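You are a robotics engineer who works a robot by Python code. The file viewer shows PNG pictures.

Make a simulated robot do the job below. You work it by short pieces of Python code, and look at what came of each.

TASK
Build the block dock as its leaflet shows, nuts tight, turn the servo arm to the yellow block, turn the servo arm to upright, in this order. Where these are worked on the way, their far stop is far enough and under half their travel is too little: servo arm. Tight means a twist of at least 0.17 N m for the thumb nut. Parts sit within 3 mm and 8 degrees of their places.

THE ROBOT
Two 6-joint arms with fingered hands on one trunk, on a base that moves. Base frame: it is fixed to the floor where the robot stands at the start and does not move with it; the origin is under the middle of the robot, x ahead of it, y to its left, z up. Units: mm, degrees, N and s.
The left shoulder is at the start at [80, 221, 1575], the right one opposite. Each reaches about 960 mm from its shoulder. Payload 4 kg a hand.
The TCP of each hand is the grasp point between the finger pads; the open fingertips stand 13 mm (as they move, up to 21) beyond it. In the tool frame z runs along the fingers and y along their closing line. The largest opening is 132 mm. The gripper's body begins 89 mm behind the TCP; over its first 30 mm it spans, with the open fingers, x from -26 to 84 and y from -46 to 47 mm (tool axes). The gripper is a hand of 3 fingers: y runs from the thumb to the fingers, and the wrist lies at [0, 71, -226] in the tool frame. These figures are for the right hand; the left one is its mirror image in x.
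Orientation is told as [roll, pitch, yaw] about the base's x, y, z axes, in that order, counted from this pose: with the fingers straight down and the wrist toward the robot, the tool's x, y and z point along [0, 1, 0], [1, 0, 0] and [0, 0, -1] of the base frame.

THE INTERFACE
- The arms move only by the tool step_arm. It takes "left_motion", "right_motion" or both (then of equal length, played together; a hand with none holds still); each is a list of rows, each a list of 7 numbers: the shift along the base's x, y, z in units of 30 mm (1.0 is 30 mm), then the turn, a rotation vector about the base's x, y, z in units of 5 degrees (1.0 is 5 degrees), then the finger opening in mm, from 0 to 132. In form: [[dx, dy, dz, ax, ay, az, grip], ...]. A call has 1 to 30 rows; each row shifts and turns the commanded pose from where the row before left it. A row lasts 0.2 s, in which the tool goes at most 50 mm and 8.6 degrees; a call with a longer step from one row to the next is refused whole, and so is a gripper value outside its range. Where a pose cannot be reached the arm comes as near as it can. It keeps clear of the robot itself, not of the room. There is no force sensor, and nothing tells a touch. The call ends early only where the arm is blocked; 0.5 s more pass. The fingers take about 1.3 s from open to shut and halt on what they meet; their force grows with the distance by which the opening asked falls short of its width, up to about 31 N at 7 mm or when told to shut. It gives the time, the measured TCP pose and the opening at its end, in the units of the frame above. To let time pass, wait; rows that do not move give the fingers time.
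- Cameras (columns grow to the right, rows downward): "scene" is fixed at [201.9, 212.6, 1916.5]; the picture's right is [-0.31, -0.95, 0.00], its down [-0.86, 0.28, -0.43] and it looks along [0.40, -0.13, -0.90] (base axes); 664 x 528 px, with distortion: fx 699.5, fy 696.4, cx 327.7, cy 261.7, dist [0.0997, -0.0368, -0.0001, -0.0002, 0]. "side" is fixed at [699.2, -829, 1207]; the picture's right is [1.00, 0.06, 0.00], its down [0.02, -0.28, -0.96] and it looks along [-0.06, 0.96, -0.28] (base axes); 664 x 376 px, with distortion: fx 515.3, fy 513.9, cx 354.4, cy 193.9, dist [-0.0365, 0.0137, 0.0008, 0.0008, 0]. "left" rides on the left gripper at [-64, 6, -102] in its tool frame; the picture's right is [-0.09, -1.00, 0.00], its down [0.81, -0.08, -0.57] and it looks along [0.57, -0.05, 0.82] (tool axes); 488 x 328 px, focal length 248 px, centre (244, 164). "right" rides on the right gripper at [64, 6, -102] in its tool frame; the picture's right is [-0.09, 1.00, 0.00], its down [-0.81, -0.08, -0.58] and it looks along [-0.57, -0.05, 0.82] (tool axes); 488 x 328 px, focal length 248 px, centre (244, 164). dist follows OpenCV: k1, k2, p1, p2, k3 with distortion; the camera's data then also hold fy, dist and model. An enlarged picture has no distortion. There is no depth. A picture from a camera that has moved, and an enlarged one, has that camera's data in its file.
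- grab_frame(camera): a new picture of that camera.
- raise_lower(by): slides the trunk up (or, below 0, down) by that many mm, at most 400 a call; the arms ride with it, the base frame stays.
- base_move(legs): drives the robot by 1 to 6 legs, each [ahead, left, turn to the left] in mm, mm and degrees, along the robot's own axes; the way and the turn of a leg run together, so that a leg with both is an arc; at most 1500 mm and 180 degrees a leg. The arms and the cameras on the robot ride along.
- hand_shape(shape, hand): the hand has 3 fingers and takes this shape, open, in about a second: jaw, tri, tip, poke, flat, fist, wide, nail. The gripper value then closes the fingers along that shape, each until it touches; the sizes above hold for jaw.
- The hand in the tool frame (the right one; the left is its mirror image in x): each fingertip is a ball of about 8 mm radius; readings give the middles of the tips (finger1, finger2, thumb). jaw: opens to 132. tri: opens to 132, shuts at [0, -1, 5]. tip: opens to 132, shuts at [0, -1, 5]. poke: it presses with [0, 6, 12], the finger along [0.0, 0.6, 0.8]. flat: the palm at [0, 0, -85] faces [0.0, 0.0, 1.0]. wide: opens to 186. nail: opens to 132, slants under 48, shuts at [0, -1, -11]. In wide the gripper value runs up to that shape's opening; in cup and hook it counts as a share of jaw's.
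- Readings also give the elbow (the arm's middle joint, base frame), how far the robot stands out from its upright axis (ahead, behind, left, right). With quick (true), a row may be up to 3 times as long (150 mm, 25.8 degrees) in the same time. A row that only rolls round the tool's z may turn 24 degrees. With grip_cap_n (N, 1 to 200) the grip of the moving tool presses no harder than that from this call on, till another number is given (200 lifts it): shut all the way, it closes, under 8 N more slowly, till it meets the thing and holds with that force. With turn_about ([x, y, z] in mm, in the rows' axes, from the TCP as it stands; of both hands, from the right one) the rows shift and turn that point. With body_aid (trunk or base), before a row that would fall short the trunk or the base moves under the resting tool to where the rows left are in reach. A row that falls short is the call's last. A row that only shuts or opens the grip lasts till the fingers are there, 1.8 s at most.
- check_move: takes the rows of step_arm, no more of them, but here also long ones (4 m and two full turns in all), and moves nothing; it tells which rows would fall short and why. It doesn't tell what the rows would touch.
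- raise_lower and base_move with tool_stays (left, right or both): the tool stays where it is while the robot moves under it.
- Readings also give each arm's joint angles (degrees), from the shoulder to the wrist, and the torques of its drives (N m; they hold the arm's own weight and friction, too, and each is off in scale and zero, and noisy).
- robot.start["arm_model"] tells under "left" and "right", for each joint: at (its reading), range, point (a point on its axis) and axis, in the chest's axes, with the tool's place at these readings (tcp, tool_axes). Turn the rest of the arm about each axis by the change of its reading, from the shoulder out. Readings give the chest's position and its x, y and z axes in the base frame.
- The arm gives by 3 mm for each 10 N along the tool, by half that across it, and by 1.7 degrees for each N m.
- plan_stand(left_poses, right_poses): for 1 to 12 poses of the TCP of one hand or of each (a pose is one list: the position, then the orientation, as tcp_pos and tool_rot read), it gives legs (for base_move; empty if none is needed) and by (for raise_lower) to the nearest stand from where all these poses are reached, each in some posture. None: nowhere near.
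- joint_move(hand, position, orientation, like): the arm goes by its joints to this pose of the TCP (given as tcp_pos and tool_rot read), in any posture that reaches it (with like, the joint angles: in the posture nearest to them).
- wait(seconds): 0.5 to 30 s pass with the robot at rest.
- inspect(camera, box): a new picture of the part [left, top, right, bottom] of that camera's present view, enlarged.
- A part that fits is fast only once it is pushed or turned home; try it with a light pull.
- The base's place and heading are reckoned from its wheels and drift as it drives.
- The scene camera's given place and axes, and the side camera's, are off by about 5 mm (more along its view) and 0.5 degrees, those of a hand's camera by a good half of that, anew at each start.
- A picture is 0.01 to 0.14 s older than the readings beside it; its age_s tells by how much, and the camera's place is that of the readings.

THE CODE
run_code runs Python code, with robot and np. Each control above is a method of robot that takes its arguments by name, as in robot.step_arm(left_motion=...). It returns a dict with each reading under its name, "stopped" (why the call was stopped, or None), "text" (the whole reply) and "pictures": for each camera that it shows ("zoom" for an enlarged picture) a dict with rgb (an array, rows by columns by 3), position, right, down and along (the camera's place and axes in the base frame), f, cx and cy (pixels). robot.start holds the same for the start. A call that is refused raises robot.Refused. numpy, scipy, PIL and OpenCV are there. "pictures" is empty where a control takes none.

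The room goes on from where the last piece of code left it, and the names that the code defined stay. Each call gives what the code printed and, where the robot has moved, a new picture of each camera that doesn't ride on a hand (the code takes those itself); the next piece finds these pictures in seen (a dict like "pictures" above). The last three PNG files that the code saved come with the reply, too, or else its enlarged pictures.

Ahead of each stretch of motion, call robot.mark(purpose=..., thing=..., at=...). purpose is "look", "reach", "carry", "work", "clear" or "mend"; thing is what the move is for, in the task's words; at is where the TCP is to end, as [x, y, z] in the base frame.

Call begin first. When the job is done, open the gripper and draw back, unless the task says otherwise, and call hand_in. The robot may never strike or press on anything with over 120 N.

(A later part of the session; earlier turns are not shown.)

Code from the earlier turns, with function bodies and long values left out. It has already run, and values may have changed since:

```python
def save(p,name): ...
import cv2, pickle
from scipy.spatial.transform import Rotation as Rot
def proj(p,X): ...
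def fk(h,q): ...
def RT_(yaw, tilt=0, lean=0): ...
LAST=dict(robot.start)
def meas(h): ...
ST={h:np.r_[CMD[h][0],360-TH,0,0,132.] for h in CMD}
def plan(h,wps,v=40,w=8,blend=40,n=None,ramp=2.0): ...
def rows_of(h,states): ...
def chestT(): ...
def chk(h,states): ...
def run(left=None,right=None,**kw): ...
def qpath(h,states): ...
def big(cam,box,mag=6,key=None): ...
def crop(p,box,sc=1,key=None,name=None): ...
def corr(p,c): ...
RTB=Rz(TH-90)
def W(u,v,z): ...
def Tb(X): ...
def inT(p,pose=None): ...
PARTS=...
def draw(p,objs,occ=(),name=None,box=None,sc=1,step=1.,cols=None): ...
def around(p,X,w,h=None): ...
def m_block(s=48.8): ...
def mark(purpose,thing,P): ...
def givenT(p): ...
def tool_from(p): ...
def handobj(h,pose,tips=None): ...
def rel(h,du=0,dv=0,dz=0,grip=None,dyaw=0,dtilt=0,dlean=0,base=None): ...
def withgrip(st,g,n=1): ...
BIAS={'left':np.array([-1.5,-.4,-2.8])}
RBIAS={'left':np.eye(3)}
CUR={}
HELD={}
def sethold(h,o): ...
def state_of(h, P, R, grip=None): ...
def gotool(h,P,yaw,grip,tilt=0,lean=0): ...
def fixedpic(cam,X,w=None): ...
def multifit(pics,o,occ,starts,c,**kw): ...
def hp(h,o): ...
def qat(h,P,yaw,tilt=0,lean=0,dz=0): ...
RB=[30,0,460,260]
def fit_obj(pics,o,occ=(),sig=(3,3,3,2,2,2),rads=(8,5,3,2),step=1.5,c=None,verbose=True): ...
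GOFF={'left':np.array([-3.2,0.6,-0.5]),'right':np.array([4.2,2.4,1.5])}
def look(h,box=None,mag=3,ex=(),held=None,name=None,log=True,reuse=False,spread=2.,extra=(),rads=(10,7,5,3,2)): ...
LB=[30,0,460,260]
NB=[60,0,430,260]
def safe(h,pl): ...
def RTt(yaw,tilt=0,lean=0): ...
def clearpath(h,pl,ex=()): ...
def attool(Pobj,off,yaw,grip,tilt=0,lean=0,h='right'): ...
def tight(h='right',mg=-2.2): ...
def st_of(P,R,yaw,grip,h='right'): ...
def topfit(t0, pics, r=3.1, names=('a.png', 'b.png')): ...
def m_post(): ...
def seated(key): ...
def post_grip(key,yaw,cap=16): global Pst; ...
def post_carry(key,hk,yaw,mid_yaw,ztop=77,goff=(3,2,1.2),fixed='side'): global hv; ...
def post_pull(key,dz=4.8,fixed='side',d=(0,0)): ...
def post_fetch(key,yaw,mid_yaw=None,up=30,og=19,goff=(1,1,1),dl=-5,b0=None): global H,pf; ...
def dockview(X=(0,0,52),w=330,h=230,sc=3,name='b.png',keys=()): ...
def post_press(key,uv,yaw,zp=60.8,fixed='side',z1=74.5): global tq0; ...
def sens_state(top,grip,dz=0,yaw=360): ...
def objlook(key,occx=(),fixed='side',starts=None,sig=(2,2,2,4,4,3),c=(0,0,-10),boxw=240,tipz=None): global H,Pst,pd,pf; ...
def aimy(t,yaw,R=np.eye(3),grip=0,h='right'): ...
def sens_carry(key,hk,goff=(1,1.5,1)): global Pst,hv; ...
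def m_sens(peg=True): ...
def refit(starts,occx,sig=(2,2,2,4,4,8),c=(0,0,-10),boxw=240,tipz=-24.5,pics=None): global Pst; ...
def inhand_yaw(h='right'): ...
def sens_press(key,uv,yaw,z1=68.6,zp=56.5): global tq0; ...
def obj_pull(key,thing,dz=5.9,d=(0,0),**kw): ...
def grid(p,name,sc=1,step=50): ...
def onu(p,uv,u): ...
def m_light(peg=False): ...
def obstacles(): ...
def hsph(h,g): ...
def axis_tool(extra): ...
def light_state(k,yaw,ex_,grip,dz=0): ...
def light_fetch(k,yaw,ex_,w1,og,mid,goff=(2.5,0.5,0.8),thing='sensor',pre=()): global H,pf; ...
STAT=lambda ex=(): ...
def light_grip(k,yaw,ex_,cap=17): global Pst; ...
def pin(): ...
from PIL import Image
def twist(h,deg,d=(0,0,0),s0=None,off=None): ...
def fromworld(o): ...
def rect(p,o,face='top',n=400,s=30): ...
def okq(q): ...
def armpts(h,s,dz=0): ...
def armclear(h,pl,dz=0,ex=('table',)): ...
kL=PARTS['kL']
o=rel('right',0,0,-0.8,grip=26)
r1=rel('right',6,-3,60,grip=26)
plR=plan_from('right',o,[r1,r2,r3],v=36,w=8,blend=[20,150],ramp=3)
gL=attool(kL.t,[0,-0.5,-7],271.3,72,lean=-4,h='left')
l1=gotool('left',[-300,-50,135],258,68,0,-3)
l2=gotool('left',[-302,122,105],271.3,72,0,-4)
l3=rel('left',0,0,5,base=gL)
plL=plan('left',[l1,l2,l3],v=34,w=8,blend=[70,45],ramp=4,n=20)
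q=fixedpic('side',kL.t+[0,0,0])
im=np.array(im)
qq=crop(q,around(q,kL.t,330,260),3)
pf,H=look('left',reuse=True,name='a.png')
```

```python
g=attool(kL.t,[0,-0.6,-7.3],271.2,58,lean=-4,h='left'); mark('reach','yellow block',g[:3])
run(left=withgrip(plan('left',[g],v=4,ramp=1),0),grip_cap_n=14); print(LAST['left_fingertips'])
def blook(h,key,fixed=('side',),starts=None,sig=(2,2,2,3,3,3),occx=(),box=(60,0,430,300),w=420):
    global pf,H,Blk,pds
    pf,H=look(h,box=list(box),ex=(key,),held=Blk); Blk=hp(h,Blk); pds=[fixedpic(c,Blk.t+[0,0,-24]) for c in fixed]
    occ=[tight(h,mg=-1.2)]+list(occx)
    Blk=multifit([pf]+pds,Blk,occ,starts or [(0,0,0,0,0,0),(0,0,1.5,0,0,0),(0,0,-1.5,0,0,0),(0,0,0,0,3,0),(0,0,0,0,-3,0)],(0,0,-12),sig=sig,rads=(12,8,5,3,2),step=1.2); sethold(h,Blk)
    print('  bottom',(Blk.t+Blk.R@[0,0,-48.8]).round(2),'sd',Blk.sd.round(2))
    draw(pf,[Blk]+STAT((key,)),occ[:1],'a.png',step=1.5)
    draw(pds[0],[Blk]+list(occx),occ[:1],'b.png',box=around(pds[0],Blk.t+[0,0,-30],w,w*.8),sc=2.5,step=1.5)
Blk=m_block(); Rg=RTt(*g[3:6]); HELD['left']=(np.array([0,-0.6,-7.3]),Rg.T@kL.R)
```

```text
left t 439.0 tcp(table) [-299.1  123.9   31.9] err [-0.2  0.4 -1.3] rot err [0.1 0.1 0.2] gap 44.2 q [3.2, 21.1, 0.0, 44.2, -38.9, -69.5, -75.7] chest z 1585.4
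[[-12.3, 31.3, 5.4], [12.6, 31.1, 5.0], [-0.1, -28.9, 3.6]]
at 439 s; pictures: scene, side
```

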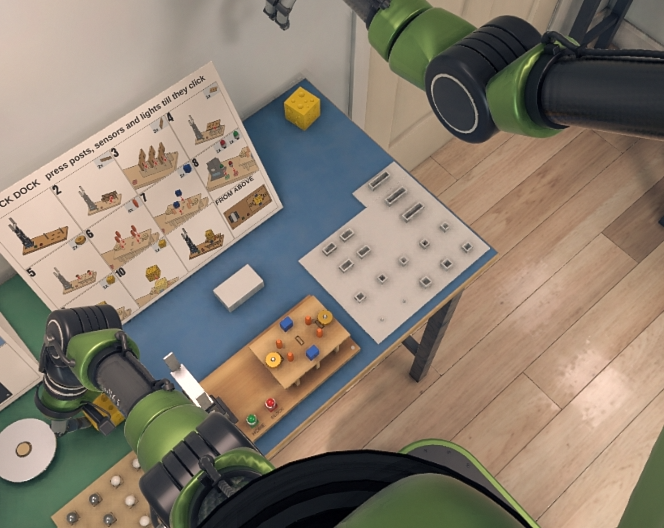

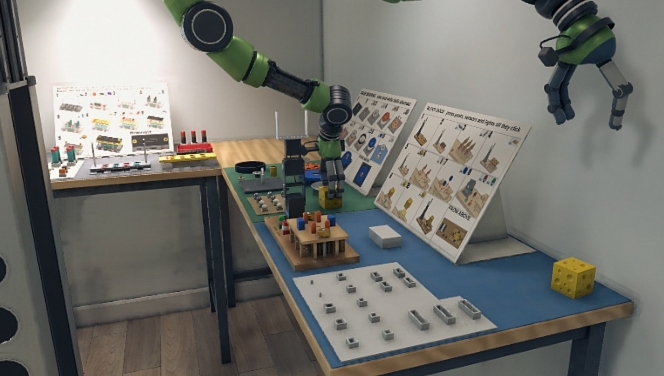

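```python
Blk=kL.at(kL.t.copy(),kL.R.copy())
p=big('left',[60,0,430,300],3); g_=givenT(p); s0=corr(g_,np.r_[3.9,-3.3,0,0.09,0.2,0.14]); Hh=handobj('left',tool_from(s0)); q=fixedpic('side',kL.t-[0,0,20])
Blk=fit_obj([s0,q],Blk,[Hh],sig=(3,3,2,3,3,3),rads=(14,10,6,3,2),step=1.2,c=(0,0,-24)); CUR['left']=(s0,Hh); sethold('left',Blk); draw(s0,[Blk],[Hh],'a.png')
print(Hh.t-Tb(ST['left'][:3]))
BIAS['left']=np.array([2.3,1.0,-5.7]); RBIAS['left']=np.eye(3)
A=lambda u,v,z:aimy([u,v,z],270,h='left')
c1=rel('left',0,4,70); c2=A(-235,160,128); c3=A(-120,160,130); c4=A(-12,22,132); c5=A(0.15,-0.1,118.5)
plL=plan('left',[c1,c2,c3,c4,c5],v=32,w=8,blend=[35,45,55,22],ramp=3); chk('left',plL); clearpath('left',plL,('table','kL')); armclear('left',plL,ex=('table','kL'))
print(np.array([Tb(s[:3])+BIAS['left']+RTt(*s[3:6])@(HELD['left'][0]+HELD['left'][1]@[0,0,-48.8]) for s in plL]).round(0).tolist())
```

```text
fit: t [-294.72  124.32   36.32] rot [0.24 0.61 1.3 ] n [255, 227] med 0.41 sd [0.04 0.05 0.09 0.09 0.14 0.11]
  in hand [ 0.62  2.17 -7.76]
[ 2.4 -0.5 -4.8]
left 17 rows; qmin [ -38.    9.    0.   47.  -38. -108.  -85.] qmax [  3.  22.   0.  77. -28. -71. -55.] maxstep 7.0
  clear [('post3', (35.2, 16)), ('post4', (35.3, 16)), ('post2', (35.7, 16)), ('post1', (36.0, 16)), ('servo', (37.2, 7))]
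  arm [('servo', (18.1, 0)), ('leaf', (180.5, 0)), ('board', (210.6, 0))]
[[-295.0, 126.0, -8.0], [-295.0, 127.0, 8.0], [-294.0, 129.0, 34.0], [-280.0, 138.0, 60.0], [-254.0, 150.0, 72.0], [-224.0, 158.0, 78.0], [-192.0, 160.0, 80.0], [-161.0, 159.0, 80.0], [-130.0, 151.0, 81.0], [-104.0, 135.0, 82.0], [-82.0, 112.0, 82.0], [-63.0, 87.0, 82.0], [-43.0, 62.0, 83.0], [-24.0, 37.0, 83.0], [-9.0, 16.0, 79.0], [-2.0, 4.0, 72.0], [0.0, -0.0, 70.0]]
at 439 s; pictures: a.png
```

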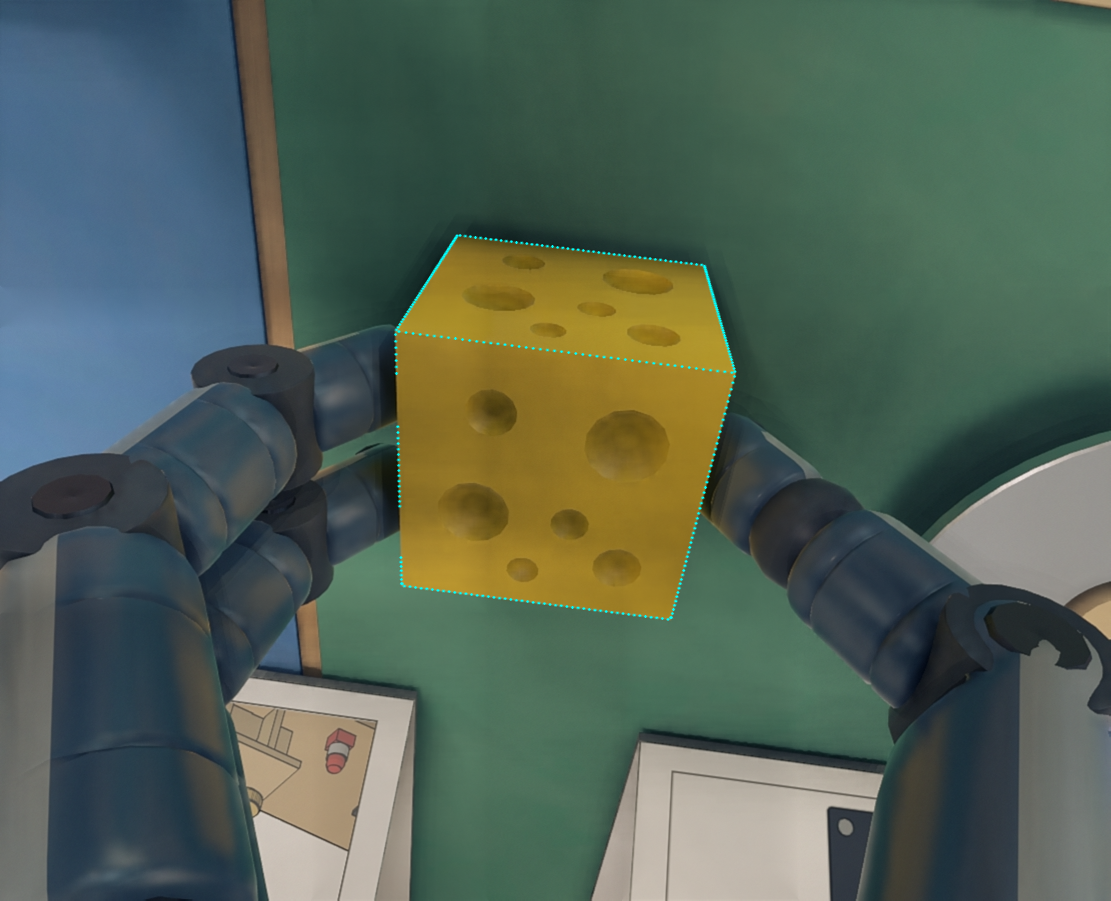

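```python
c4=A(-10,18,134); c5=A(0.15,-0.1,120)
plL=plan('left',[c1,c2,c3,c4,c5],v=32,w=8,blend=[35,45,55,20],ramp=3); safe('left',plL)
mark('carry','yellow block',A(0.15,-0.1,90.8)[:3]); run(left=plL); print(LAST['left_fingertips'])
GOFF['left']=np.array([2.,-2.5,-0.3]); OCD=[PARTS[k] for k in('deck','post1','post2','post3','post4','sA','sB','nut1','nut2')]
del PARTS['kL']
blook('left','kL',fixed=('side','scene'),occx=OCD)
```

```text
left t 443.3 tcp(table) [ -3.6  -1.8 116.7] err [-0.  -0.1 -1.1] rot err [0.3 0.2 0.3] gap 44.3 q [-38.2, 9.3, 0.0, 76.2, -28.2, -107.9, -54.3] chest z 1586.0
[[-12.3, 31.3, 5.4], [12.6, 31.1, 5.0], [-0.1, -28.9, 3.6]]
  cam q [0.61, 0.61, 0.61, 0.61, 0.61, 0.59, 0.36] n 813 moved [ 2.21 -0.83 -0.49  0.09  0.15  0.19] sd [0.19 0.24 0.11 0.07 0.05 0.04]
  tool [  0.06  -1.31 111.71] cam-given [ 4.2 -3.3 -0.8] bias [ 3.77  0.45 -6.09] [-0.1  0.5  0.3]
  q 0.621 [  1.44  -0.64 120.16] [-0.17  0.2   0.22]
  q 0.621 [  1.44  -0.64 120.16] [-0.17  0.2   0.22]
  q 0.621 [  1.44  -0.64 120.16] [-0.17  0.2   0.22]
  in hand [ 0.59  1.97 -8.34]
  bottom [ 1.3 -0.8 71.4] sd [0.  0.  0.1 0.1 0.1 0.1]
at 443 s; pictures: scene, side, a.png, b.png
```

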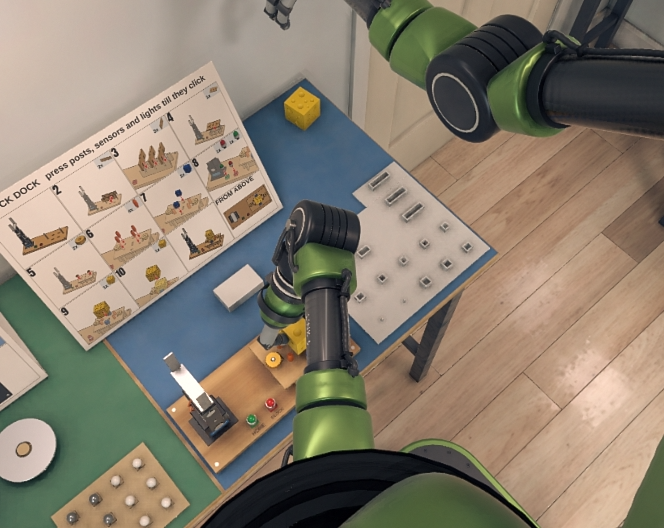

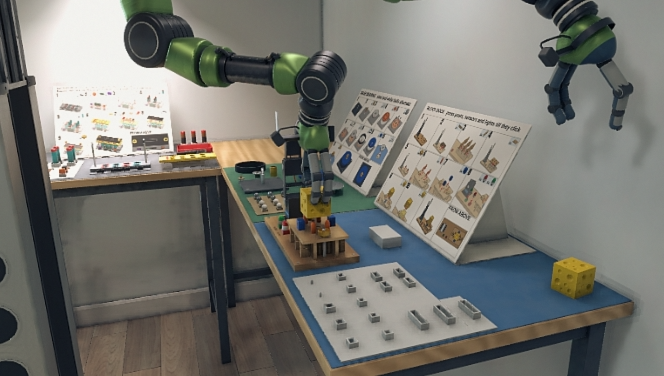

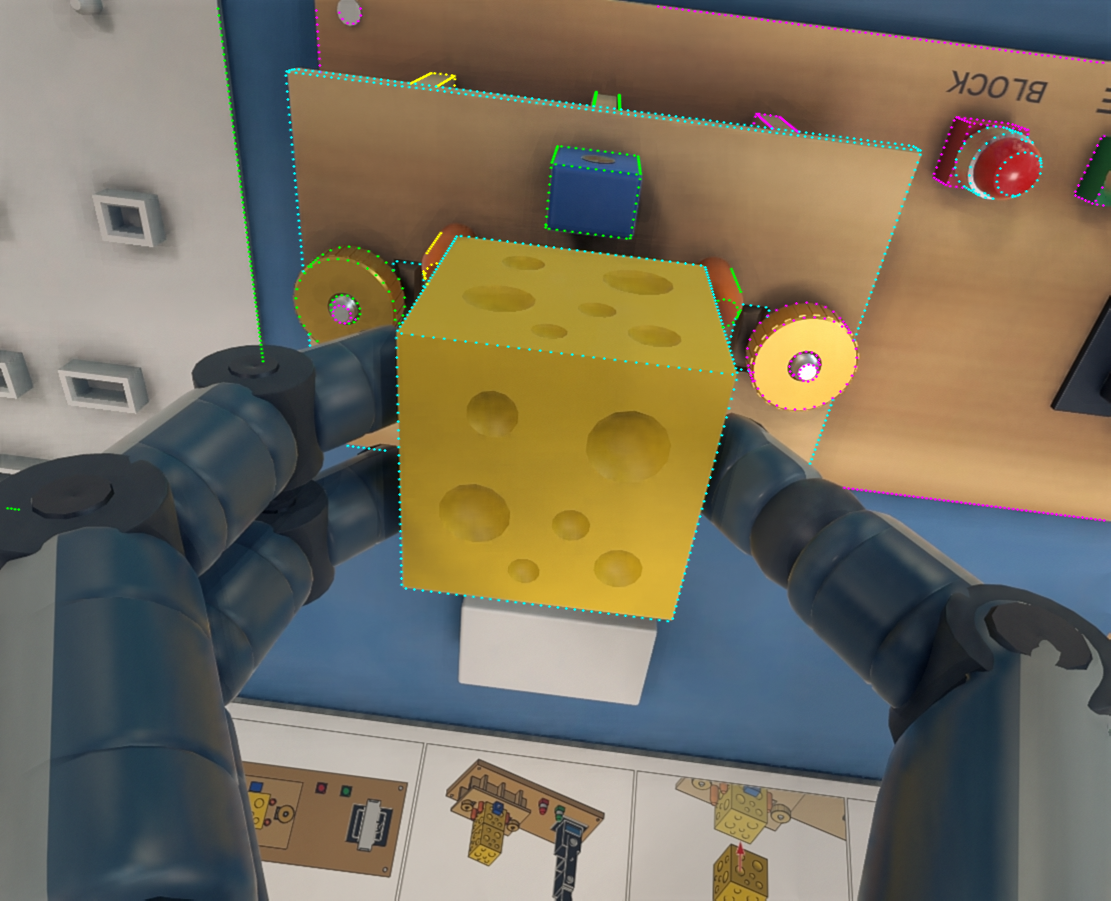

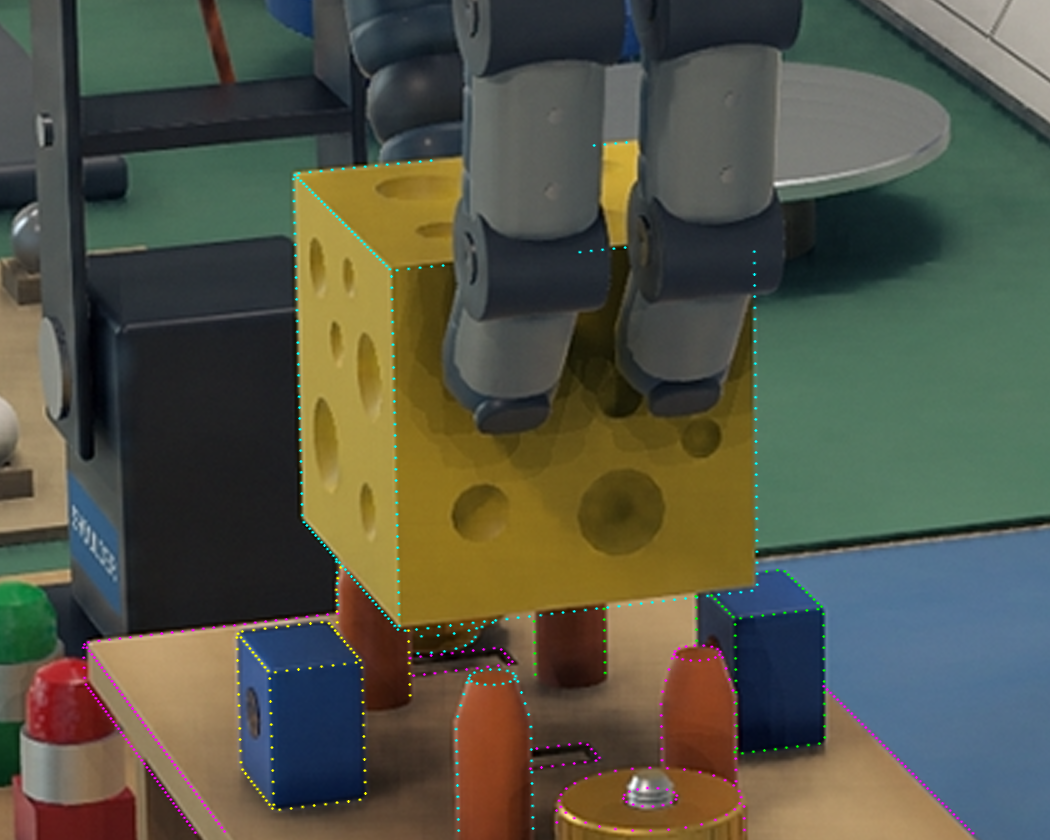

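```python
a=A(0.2,-0.1,116); b=A(0.2,-0.1,108); mark('carry','yellow block',A(0.2,-0.1,90.8)[:3]); tqL=np.array(LAST['left_joint torques'])
run(left=plan('left',[a,b],v=4,w=2,blend=1,ramp=1.5)); print(LAST['left_fingertips'],np.array(LAST['left_joint torques'])-tqL)
GOFF['left']=np.array([4.,-3.3,-0.7]); blook('left','kL',fixed=('side','scene'),occx=OCD)
```

```text
left t 444.7 tcp(table) [ -2.8  -1.6 104. ] err [-0.4 -2.1 -1.6] rot err [ 0.2  0.1 -0.2] gap 44.3 q [-38.1, 9.3, 0.0, 73.9, -28.0, -105.3, -53.5] chest z 1586.0
[[-12.3, 31.3, 5.4], [12.6, 31.1, 5.0], [-0.1, -28.9, 3.6]] [-0.4  0.4  0.1 -0.5  0.1  0.1  0.1]
  cam q [0.59, 0.59, 0.59, 0.59, 0.59, 0.59, 0.42] n 762 moved [ 0.3   0.5  -0.24  0.19  0.11  0.14] sd [0.19 0.22 0.11 0.07 0.05 0.04]
  tool [-0.78 -1.08 98.91] cam-given [ 4.3 -2.8 -0.9] bias [ 4.14  0.11 -6.72] [0.  0.4 0.1]
  q 0.644 [  0.57  -0.42 107.21] [ 0.07 -0.03 -0.25]
  q 0.644 [  0.57  -0.42 107.21] [ 0.07 -0.03 -0.25]
  q 0.644 [  0.57  -0.42 107.21] [ 0.07 -0.03 -0.25]
  in hand [ 0.64  1.97 -8.18]
  bottom [ 0.6 -0.4 58.4] sd [0.  0.  0.1 0.1 0.1 0.1]
at 445 s; pictures: scene, side, a.png, b.png
```

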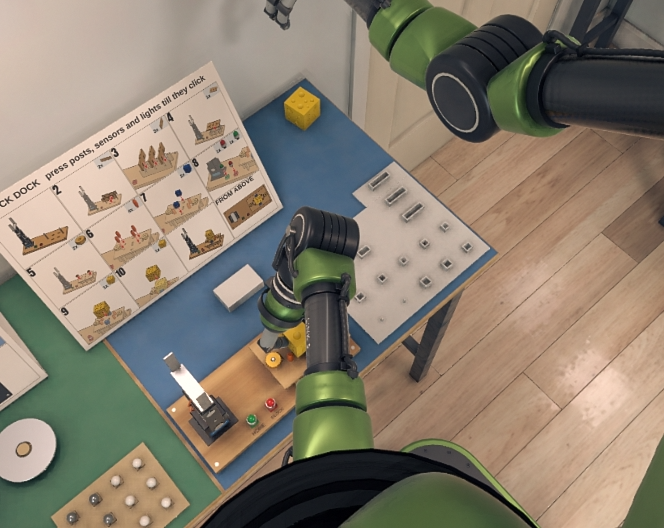

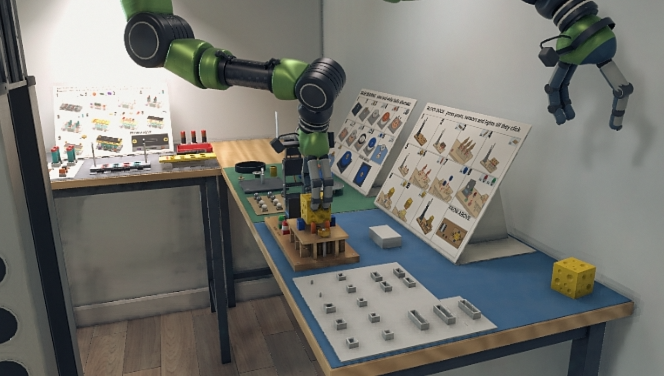

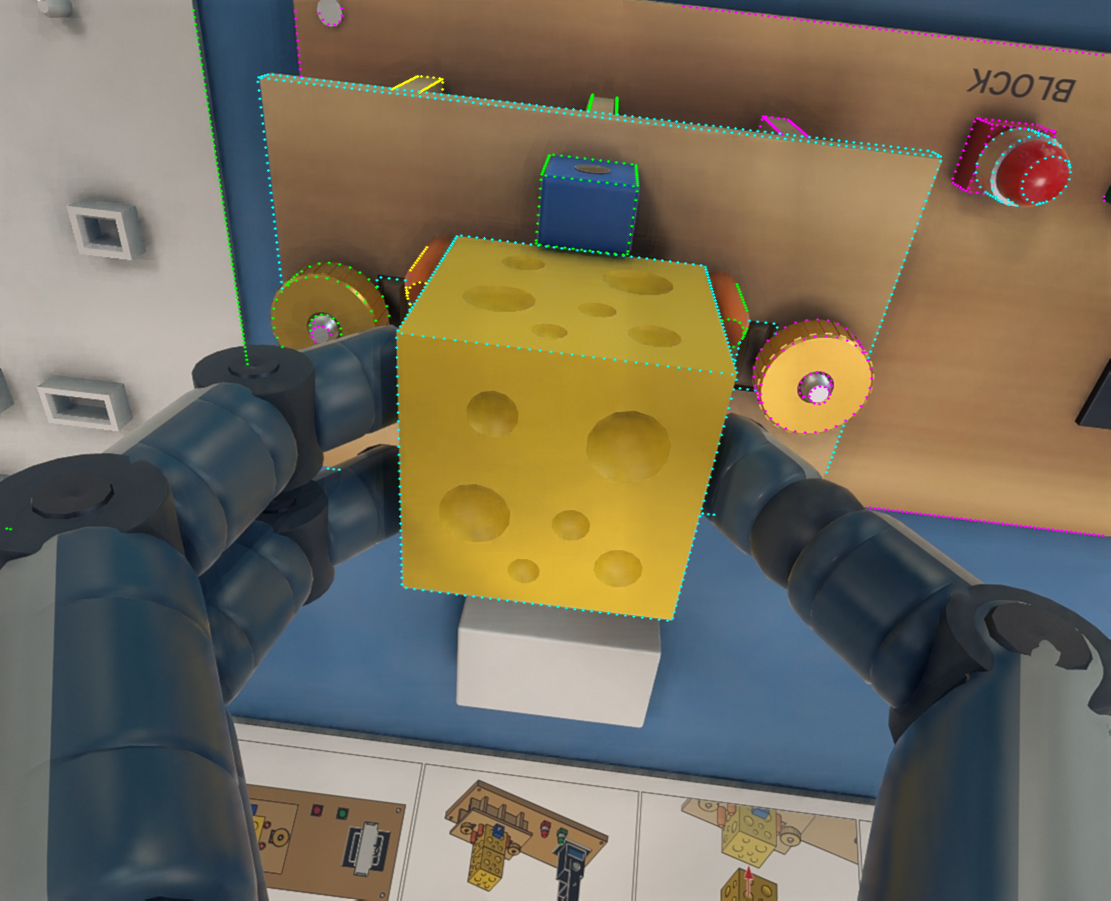

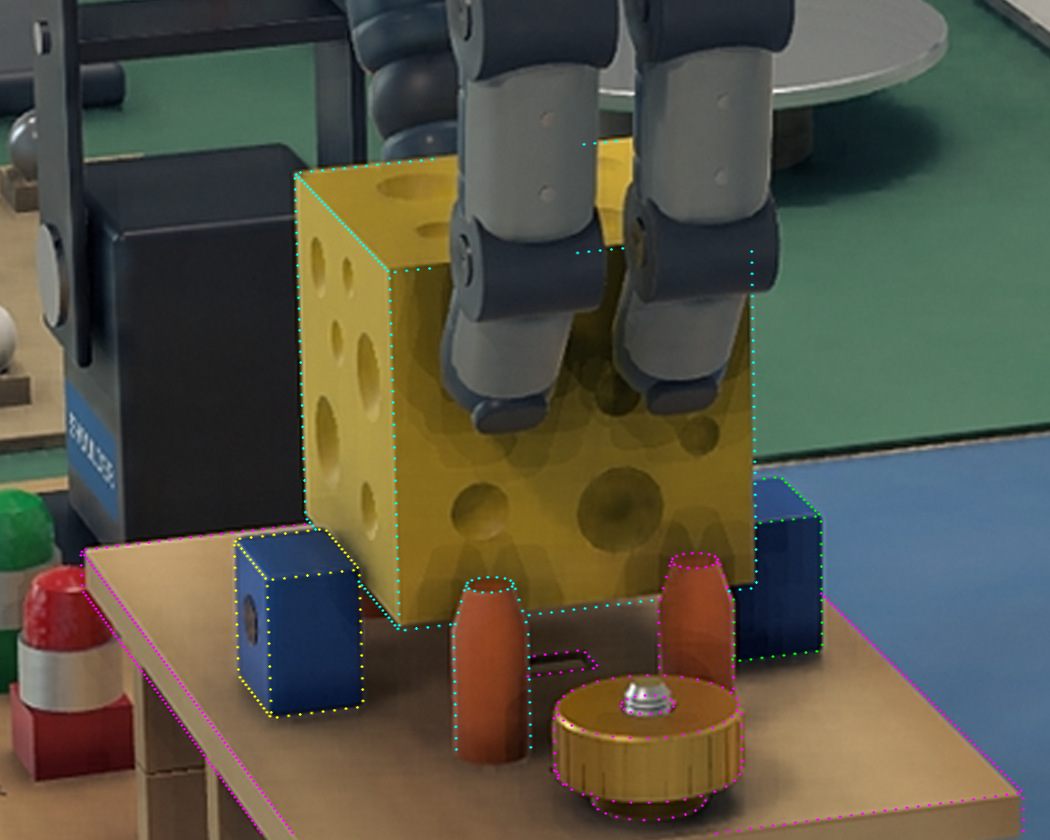

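```python
b=rel('left',-0.35,0.3,-17.3); mark('carry','yellow block',b[:3])
run(left=plan('left',[b],v=5,ramp=2)); print(LAST['left_fingertips'],np.array(LAST['left_joint torques'])-tqL)
blook('left','kL',fixed=('side','scene'),occx=OCD)
```

```text
left t 446.2 tcp(table) [-4.8 -2.  86.8] err [-1.1 -0.5 -1.5] rot err [ 0.2  0.1 -0.2] gap 44.3 q [-38.1, 10.1, 0.0, 70.2, -27.7, -102.6, -52.1] chest z 1586.0
[[-12.3, 31.3, 5.4], [12.6, 31.1, 5.0], [-0.1, -28.9, 3.6]] [ 0.  -0.   0.  -0.6  0.   0.1  0. ]
  cam q [0.55, 0.55, 0.55, 0.55, 0.55, 0.54, 0.2] n 711 moved [0.76 1.11 0.44 0.15 0.17 0.19] sd [0.18 0.2  0.11 0.07 0.05 0.04]
  tool [-1.04 -0.87 82.83] cam-given [ 4.8 -2.2 -0.3] bias [ 4.22  0.02 -5.5 ] [-0.1  0.5  0.1]
  q 0.620 [ 0.32 -0.2  91.13] [ 0.05 -0.03 -0.27]
  q 0.620 [ 0.32 -0.2  91.13] [ 0.05 -0.03 -0.27]
  q 0.620 [ 0.32 -0.2  91.13] [ 0.05 -0.03 -0.27]
  in hand [ 0.64  1.97 -8.18]
  bottom [ 0.3 -0.2 42.3] sd [0.  0.1 0.1 0.1 0.1 0.1]
at 446 s; pictures: scene, side, a.png, b.png
```

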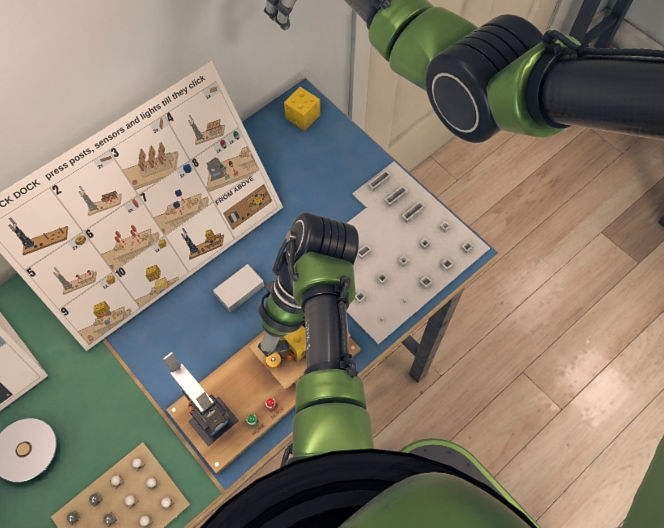

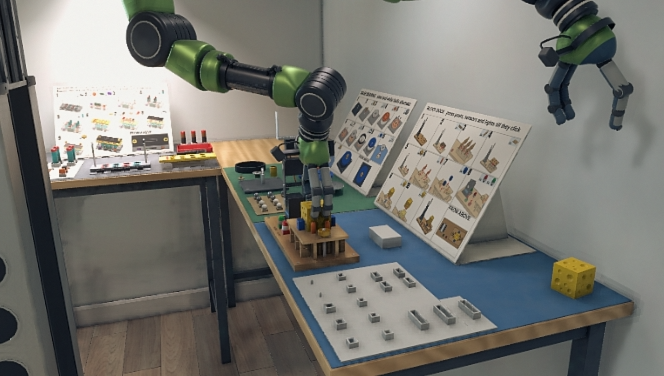

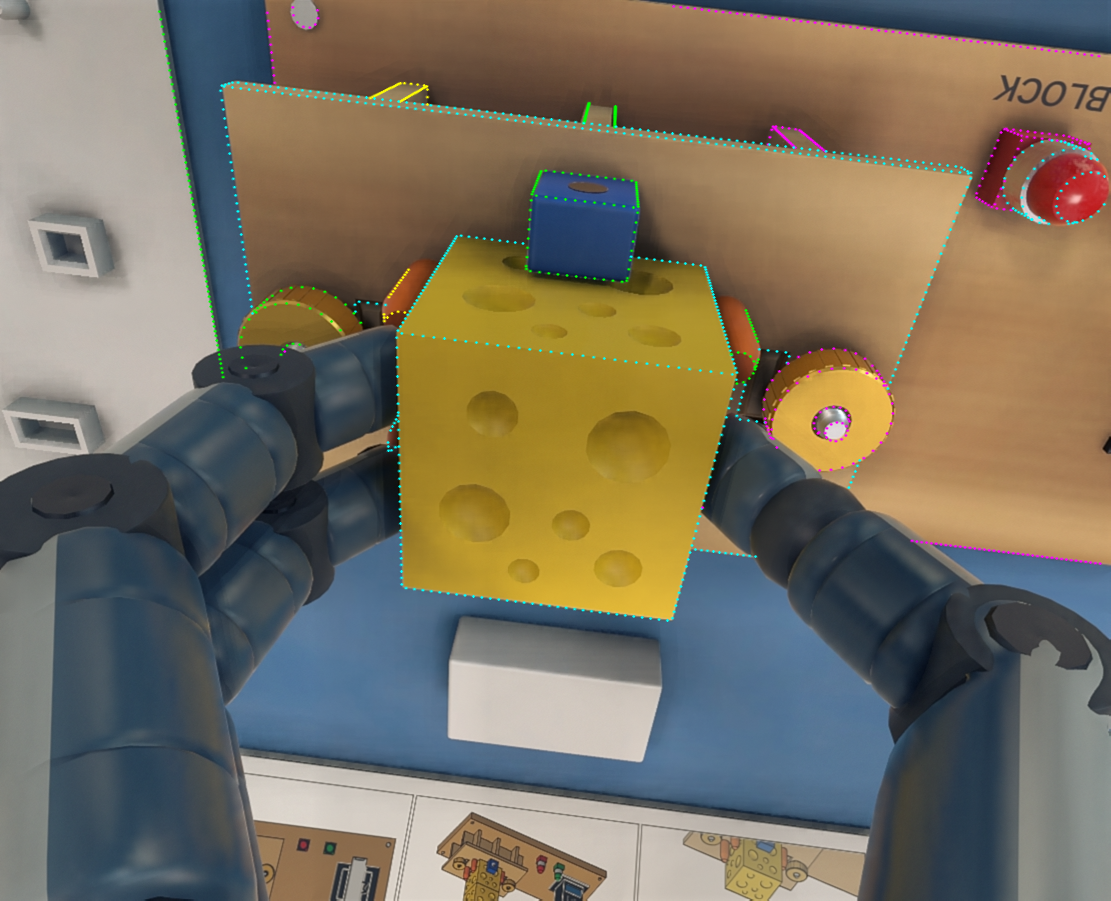

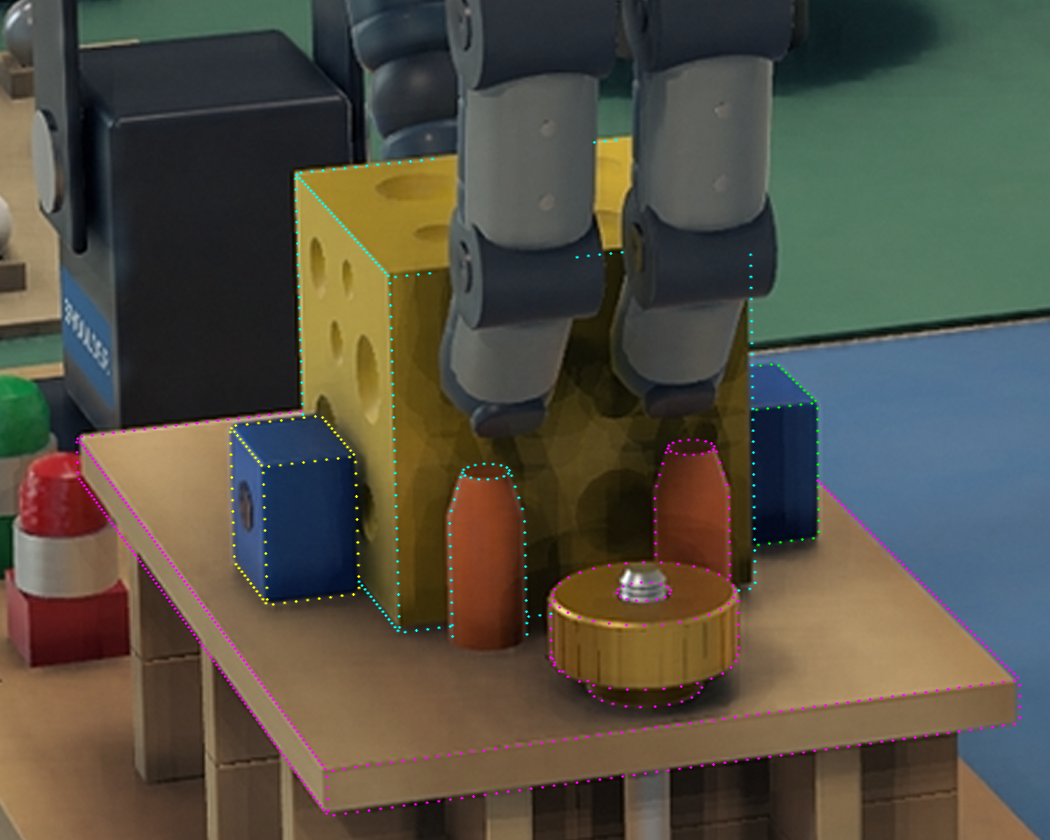

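```python
PIV=np.array([-180.,0,48])
def Ry(a): return Rot.from_euler('y',a,degrees=True).as_matrix()
def sv_pose(th,r=70,phi0=60,yaw=180,back=0,piv=None,dv=0):
    piv=PIV if piv is None else piv; R=Ry(th-phi0)@RTt(yaw); c=piv+Ry(th)@[0,dv,r]; return c-R@[0,-0.5,4.5+back],R
for yaw in(180,360):
  for phi0 in(45,60,75):
    out=[]
    for th,back in((0,70),(0,0),(25,0),(50,0),(75,0)):
        P,R=sv_pose(th,70,phi0,yaw,back); s=state_of('left',P,R,60); out.append(qat('left',P,*s[3:6]))
    P,R=sv_pose(0,70,phi0,yaw,70); s=state_of('left',P,R,60)
    print(yaw,phi0,s[3:6].round(),[None if o is None else o.astype(int).tolist() for o in out],'low trunk',qat('left',P,*s[3:6],dz=-220))
q=inT(big('scene',[150,340,260,460],6)); save(q,'a.png'); q=inT(big('side',[255,100,345,230],6)); save(q,'b.png')
```

```text
180 45 [180.  45.   0.] [[32, -8, 92, 57, -72, 152], [24, -9, 85, 60, -60, 149], [2, -15, 98, 24, -44, 175], [-22, -12, 94, -24, -49, -148], [-39, 0, 73, -52, -64, -131]] low trunk [  32.   -4.  126.   53.  -94. -177.]
180 60 [180.  60.   0.] [[39, -1, 74, 70, -79, 146], [30, -3, 70, 74, -69, 143], [13, -13, 92, 48, -50, 158], [-11, -14, 96, 0, -41, -165], [-31, -6, 83, -39, -53, -137]] low trunk [  39.   -3.  114.   67.  -93. -179.]
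180 75 [180.  75.  -0.] [[43, 10, 46, 80, -85, 137], [34, 5, 49, 85, -77, 136], [21, -9, 81, 66, -58, 148], [1, -14, 93, 31, -40, 172], [-21, -11, 89, -21, -42, -147]] low trunk [ 43.  -2. 100.  79. -93. 178.]
360 45 [360. -45.  -0.] [[23, 12, 69, 21, -135, -32], [17, 13, 60, 25, -125, -29], [2, 7, 76, 17, -123, -4], [-15, 10, 71, 7, -120, 19], [-28, 23, 41, -2, -113, 39]] low trunk [  23.   14.  103.   67. -164.   19.]
360 60 [360. -60.  -0.] [[28, 22, 44, 22, -130, -48], [21, 21, 37, 27, -121, -45], [9, 9, 68, 24, -123, -17], [-7, 8, 73, 14, -119, 7], [-21, 15, 58, 4, -115, 28]] low trunk [  28.   15.   92.   69. -162.    5.]
360 75 [360. -75.  -0.] [None, None, [15, 14, 54, 29, -122, -31], [1, 8, 69, 21, -119, -6], [-14, 11, 65, 10, -114, 16]] low trunk [  31.   16.   78.   67. -160.  -11.]
at 446 s; pictures: a.png, b.png
```

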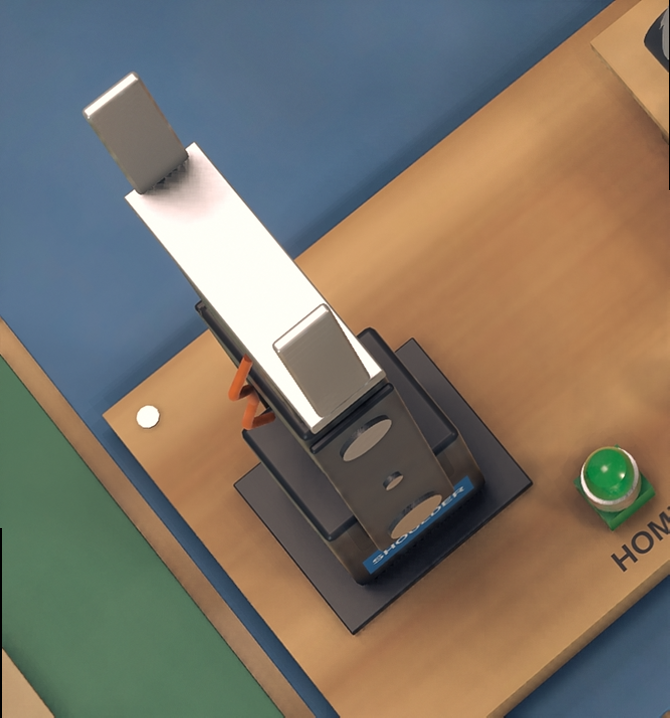

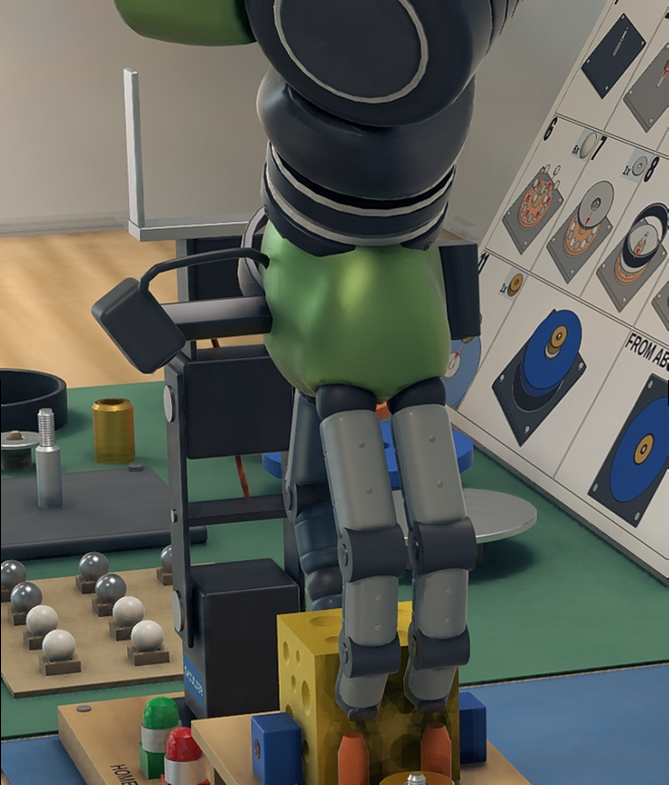

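```python
def sv_state(th,back=0,grip=60,r=66,piv=None,dv=0):
    piv=PIV if piv is None else piv; t=72-32*th/75; R=Ry(-t)@RTt(180); c=piv+Ry(th)@[0,dv,r]
    return st_of(c-R@[0,-0.5,4.5+back],R,540,grip,'left')
RBIAS['left']=np.eye(3); B0=BIAS['left'].copy(); BIAS['left']=np.array([2.,0.5,-5.5])
for th,back in((0,80),(0,0),(20,0),(40,0),(60,0),(70,0),(80,0)):
    s=sv_state(th,back); print(th,back,Tb(s[:3]).round(),s[3:6].round(),qpath('left',[s])[0].round())
def q2s(h,q,grip,yaw0):
    c,Rc=chestT(); off=meas(h)[0]-(c+Rc@fk(h,LAST[h+'_joint angles'])[0]); p,R,_,_=fk(h,q)
    s=state_of(h,Tb(c+off+Rc@p),RTB.T@Rc@R,grip); s[3]+=360*round((yaw0-s[3])/360); return s
def timed(D,v=36,w=8,ramp=3,n=None):
    D=np.array(D); Rs=Rot.from_matrix([RT_(*s[3:6]) for s in D]); da=np.degrees((Rs[1:]*Rs[:-1].inv()).magnitude()); d=np.diff(D,axis=0)
    c=np.r_[0,np.cumsum(np.maximum.reduce([np.linalg.norm(d[:,:3],axis=1)/v,da/w,np.abs(d[:,6])/40])+1e-9)]; T=c[-1]
    N=n or max(1,int(np.ceil(T+ramp*min(1,T/2)))); k=np.arange(N)+0.5; vel=np.minimum(1,np.minimum(k,N-k)/ramp); t=np.cumsum(vel)/vel.sum()*T
    return np.stack([np.interp(t,c,D[:,j]) for j in range(7)],1)
def bez(C,n=200):
    C=np.array(C,float); out=[]
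    for t in np.linspace(0,1,n):
        B=C.copy()
        while len(B)>1: B=(1-t)*B[:-1]+t*B[1:]
        out.append(B[0])
    return np.array(out)
def jstates(h,Q,g0,g1,yaw0):
    out=[]
    for q,g in zip(Q,np.linspace(g0,g1,len(Q))): s=q2s(h,q,g,yaw0); yaw0=s[3]; out.append(s)
    return np.array(out)
for qw in ([0,-20,0,118,20,-90,40],[5,-15,0,115,25,-85,50],[10,-10,0,110,30,-80,60],[0,-25,0,125,10,-85,30]):
    s=q2s('left',np.array(qw,float),70,360); print(qw,Tb(s[:3]).round(),s[3:6].round(),RTt(*s[3:6])[:,2].round(2))
BIAS['left']=B0
```

```text
0 80 [-262.   -1.  146.] [540.  72.  -0.] [ 44.   7.   0.  55.  77. -85. 141.]
0 0 [-186.   -1.  121.] [540.  72.  -0.] [ 34.   2.   0.  56.  82. -76. 139.]
20 0 [-163.   -1.  118.] [540.  63.  -0.] [ 28.  -4.   0.  69.  77. -68. 142.]
40 0 [-143.   -1.  107.] [540.  55.   0.] [ 22.  -8.   0.  76.  72. -59. 145.]
60 0 [-128.   -1.   90.] [540.  46.   0.] [ 15. -10.   0.  80.  65. -50. 148.]
70 0 [-123.   -1.   79.] [540.  42.   0.] [ 11. -11.   0.  81.  61. -46. 150.]
80 0 [-120.   -1.   69.] [540.  38.   0.] [  8. -11.   0.  81.  56. -41. 152.]
[0, -20, 0, 118, 20, -90, 40] [-200.   10.  207.] [399. -20. -33.] [-0.1  0.6 -0.8]
[5, -15, 0, 115, 25, -85, 50] [-227.   57.  220.] [416. -27. -30.] [-0.2  0.6 -0.8]
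[10, -10, 0, 110, 30, -80, 60] [-260.   94.  220.] [435. -32. -22.] [-0.2  0.6 -0.8]
[0, -25, 0, 125, 10, -85, 30] [-228.   12.  246.] [388. -16. -48.] [-0.2  0.8 -0.6]
at 446 s; pictures: none, as the robot has not moved
```

```python
def sv_state(th,back=0,grip=60,r=66,piv=None,dv=0):
    piv=PIV if piv is None else piv; t=78-0.66*th; R=Ry(-t)@RTt(180); c=piv+Ry(th)@[0,dv,r]
    return st_of(c-R@[0,-0.5,4.5+back],R,540,grip,'left')
def solveq(h,P,wr,q0):
    c,Rc=chestT(); off=meas(h)[0]-(c+Rc@fk(h,LAST[h+'_joint angles'])[0]); tgt=Rc.T@(W(*P)-c-off); q=np.array(q0,float); q[4:]=wr
    for _ in range(20):
        p=fk(h,q)[0]; e=tgt-p
        if np.linalg.norm(e)<1e-3: break
        J=np.stack([(fk(h,q+np.eye(7)[j]*.01)[0]-p)/.01 for j in(0,1,3)],1); q[[0,1,3]]+=np.clip(np.linalg.solve(J,e),-10,10)
    return q
def wpath(h,Ps,Ws,q0,g0,g1,yaw0):
    Q=[]; q=q0
    for P,w in zip(Ps,Ws): q=solveq(h,P,w,q); Q.append(q)
    return jstates(h,Q,g0,g1,yaw0)
PARTS['kL']=m_block().at(np.array([0.3,-0.2,90.6]),np.eye(3))
dn=rel('left',0,0,-1.2); op=dn.copy(); op[6]=64; up=rel('left',0,0,24,base=op)
qu=qpath('left',[up])[0]; qp=qpath('left',[sv_state(0,80)])[0]; print(qu.round(),qp.round(),[qpath('left',[sv_state(t)])[0].round() for t in(0,70,80)])
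ww=qu[4:]+(qp[4:]-qu[4:])*0.58; ww[1]=-68; Pu=Tb(up[:3]); PW=np.array([-285,-105,205.])
Ps=bez([Pu,Pu+[0,0,60],[-60,-130,200],[-170,-130,205],PW],120); Ws=bez([qu[4:],qu[4:]+[0,-5,-2],qu[4:]*.67+ww*.33+[0,5,0],qu[4:]*.33+ww*.67,ww],120)
D=wpath('left',Ps,Ws,qu,64,72,270); D=np.vstack([np.linspace(op,up,20)[:-1],D]); plL=timed(D,v=34,w=8.2,ramp=2.5)
chk('left',plL); clearpath('left',plL,('table',)); armclear('left',plL); print(np.c_[[Tb(s[:3]) for s in plL],plL[:,3:]].round(0).astype(int).tolist())
print([qat('left',Tb(plL[-1][:3]),*plL[-1][3:6],dz=d) for d in(0,-110,-220)]); armclear('left',plL[-1:],dz=-220,ex=()); print(armpts('left',plL[-1],-220).round()[[0,11,14]])
```

```text
[ -38.    9.    0.   75.  -28. -106.  -55.] [ 45.  14.   0.  39.  81. -87. 135.] [array([ 35.,   7.,   0.,  46.,  87., -79., 135.]), array([  5., -13.,   0.,  87.,  44., -40., 162.]), array([ -1., -13.,   0.,  88.,  32., -36., 171.])]
left 28 rows; qmin [ -38.  -43.    0.   72.  -28. -107.  -55.] qmax [ 25.  10.   0. 128.  35. -68.  56.] maxstep 13.0
  clear [('kL', (6.3, 0)), ('post2', (11.9, 0)), ('post3', (12.5, 0)), ('post4', (12.5, 0)), ('post1', (28.6, 1))]
  arm [('servo', (127.9, 0)), ('kL', (175.2, 0)), ('post3', (199.0, 0))]
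[[-5, -1, 94, 270, 0, -5, 64], [-5, -1, 113, 270, 0, -5, 64], [-10, -11, 138, 273, 5, -10, 65], [-19, -25, 153, 277, 9, -16, 66], [-30, -40, 164, 283, 11, -22, 66], [-42, -54, 172, 290, 11, -27, 67], [-54, -66, 178, 298, 11, -32, 67], [-67, -76, 183, 305, 9, -35, 68], [-79, -85, 187, 313, 7, -38, 68], [-92, -92, 191, 320, 4, -40, 68], [-104, -98, 193, 327, 2, -42, 68], [-116, -103, 195, 335, -1, -43, 69], [-128, -107, 197, 342, -4, -43, 69], [-139, -110, 199, 349, -7, -44, 69], [-151, -112, 200, 357, -10, -43, 70], [-162, -114, 201, 364, -12, -43, 70], [-173, -115, 202, 372, -15, -42, 70], [-184, -116, 203, 380, -17, -41, 70], [-196, -116, 203, 388, -20, -39, 70], [-207, -116, 204, 396, -22, -37, 71], [-218, -115, 204, 404, -24, -35, 71], [-229, -114, 204, 412, -26, -33, 71], [-241, -113, 205, 421, -28, -30, 71], [-252, -111, 205, 430, -29, -27, 71], [-264, -109, 205, 439, -30, -24, 72], [-275, -107, 205, 448, -31, -20, 72], [-283, -105, 205, 453, -32, -18, 72], [-285, -105, 205, 455, -32, -17, 72]]
[array([ 25., -40., 126.,  35., -68.,  56.]), array([ 25., -40., 145.,  32., -83.,  66.]), array([  25.,  -31.,  160.,   33., -104.,   79.])]
  arm [('table', (145.4, 0)), ('servo', (207.6, 0)), ('board', (357.4, 0))]
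[[-196. -391.  251.   48.]
 [-271. -229.  400.   48.]
 [-150. -489.  209.   75.]]
at 446 s; pictures: none, as the robot has not moved
```

```python
def sv_state(th,back=0,grip=60,r=66,piv=None,dv=0):
    piv=PIV if piv is None else piv; t=76-0.58*th; R=Ry(-t)@RTt(180); c=piv+Ry(th)@[0,dv,r]
    return st_of(c-R@[0,-0.5,4.5+back],R,540,grip,'left')
qp=qpath('left',[sv_state(0,70)])[0]; print(qp.round(),[qpath('left',[sv_state(t)])[0].round() for t in(0,70,80)])
ww=qu[4:]+(qp[4:]-qu[4:])*0.55; ww[1]=-92; PW=np.array([-320,-10,315.])
Ps=bez([Pu,Pu+[0,0,70],[-50,-70,300],[-180,-60,325],PW],120); Ws=bez([qu[4:],qu[4:]+[0,-2,0],qu[4:]*.7+ww*.3,qu[4:]*.35+ww*.65,ww],120)
D=wpath('left',Ps,Ws,qu,64,72,270); D=np.vstack([np.linspace(op,up,20)[:-1],D]); plL=timed(D,v=34,w=8.3,ramp=2.5)
chk('left',plL); clearpath('left',plL,('table',)); armclear('left',plL); print(np.c_[[Tb(s[:3]) for s in plL],plL[:,3:]].round(0).astype(int).tolist())
low=np.array([rel('left',0,0,d,base=plL[-1]) for d in np.linspace(0,-225,10)]); clearpath('left',low); armclear('left',low[-1:],dz=-225,ex=()); print(armpts('left',low[-1],-225).round()[[0,11,14]], RTt(*plL[-1][3:6]).round(2))
```

```text
[ 43.  10.   0.  46.  80. -86. 137.] [array([ 35.,   5.,   0.,  49.,  85., -78., 137.]), array([  7., -12.,   0.,  85.,  51., -42., 157.]), array([  3., -13.,   0.,  86.,  41., -37., 163.])]
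left 25 rows; qmin [ -38.  -32.    0.   72.  -28. -107.  -55.] qmax [ 26.  10.   0. 140.  31. -92.  51.] maxstep 13.0
  clear [('kL', (6.3, 0)), ('post2', (12.0, 0)), ('post3', (12.6, 0)), ('post4', (12.7, 0)), ('servo', (20.9, 17))]
  arm [('servo', (127.9, 0)), ('kL', (175.4, 0)), ('post3', (199.1, 0))]
[[-5, -1, 94, 270, 0, -5, 64], [-5, -1, 114, 270, 0, -5, 64], [-9, -5, 145, 273, 6, -10, 65], [-16, -12, 172, 278, 10, -16, 66], [-26, -19, 195, 284, 13, -22, 66], [-38, -26, 216, 291, 14, -28, 67], [-51, -32, 233, 299, 13, -33, 67], [-65, -37, 248, 307, 12, -37, 67], [-79, -41, 261, 315, 10, -41, 68], [-94, -44, 272, 322, 7, -44, 68], [-109, -45, 281, 330, 4, -46, 69], [-124, -46, 289, 337, 1, -47, 69], [-140, -47, 295, 345, -2, -48, 69], [-155, -46, 300, 352, -6, -49, 69], [-171, -45, 305, 360, -9, -49, 70], [-186, -43, 309, 367, -12, -49, 70], [-202, -41, 311, 375, -16, -48, 70], [-218, -38, 314, 383, -19, -46, 70], [-235, -35, 315, 391, -22, -45, 71], [-251, -31, 316, 399, -25, -43, 71], [-269, -26, 317, 408, -28, -40, 71], [-287, -21, 317, 416, -31, -36, 72], [-305, -15, 316, 426, -33, -32, 72], [-316, -11, 315, 431, -34, -29, 72], [-320, -10, 315, 433, -34, -28, 72]]
  clear [('servo', (45.8, 7)), ('table', (66.1, 9)), ('board', (71.7, 9)), ('green', (115.7, 9))]
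  arm [('servo', (107.5, 0)), ('table', (122.8, 0)), ('board', (245.4, 0))]
[[-217. -345.  191.   48.]
 [-310. -149.  276.   48.]
 [-168. -449.  187.   75.]] [[-0.2 -0.9 -0.3]
 [-0.8 -0.   0.6]
 [-0.6  0.4 -0.7]]
at 446 s; pictures: none, as the robot has not moved
```

```python
Ps=bez([Pu,Pu+[0,0,70],[-50,-85,300],[-190,-90,330],PW],120)
D=wpath('left',Ps,Ws,qu,64,72,270); D=np.vstack([np.linspace(op,up,20)[:-1],D]); plL=timed(D,v=34,w=8.3,ramp=2.5)
chk('left',plL); clearpath('left',plL,('table',)); armclear('left',plL); safe('left',plL)
print(robot.check_move(left_motion=rows_of('left',np.vstack([dn,op,plL])))['text'])
```

```text
left 25 rows; qmin [ -38.  -34.    0.   72.  -28. -107.  -55.] qmax [ 26.  10.   0. 142.  31. -92.  51.] maxstep 13.0
  clear [('kL', (6.3, 0)), ('post2', (12.1, 0)), ('post3', (12.6, 0)), ('post4', (12.7, 0)), ('post1', (29.0, 1))]
  arm [('servo', (127.9, 0)), ('kL', (175.4, 0)), ('post3', (199.1, 0))]
left hand would fall short: row 24, 25, 26, 27 (row 24: the arm would meet the robot's body; short by 14.0 mm and 6.0 degrees; another posture of the arm reaches the last pose; with body_aid the robot looks for a place from which the rows are in reach)
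left fingertips at the last pose, as now bent (base frame): [[439.0, 455.0, 1137.0], [419.0, 453.0, 1123.0], [451.0, 403.0, 1107.0]]
at 446 s; pictures: scene, side
```

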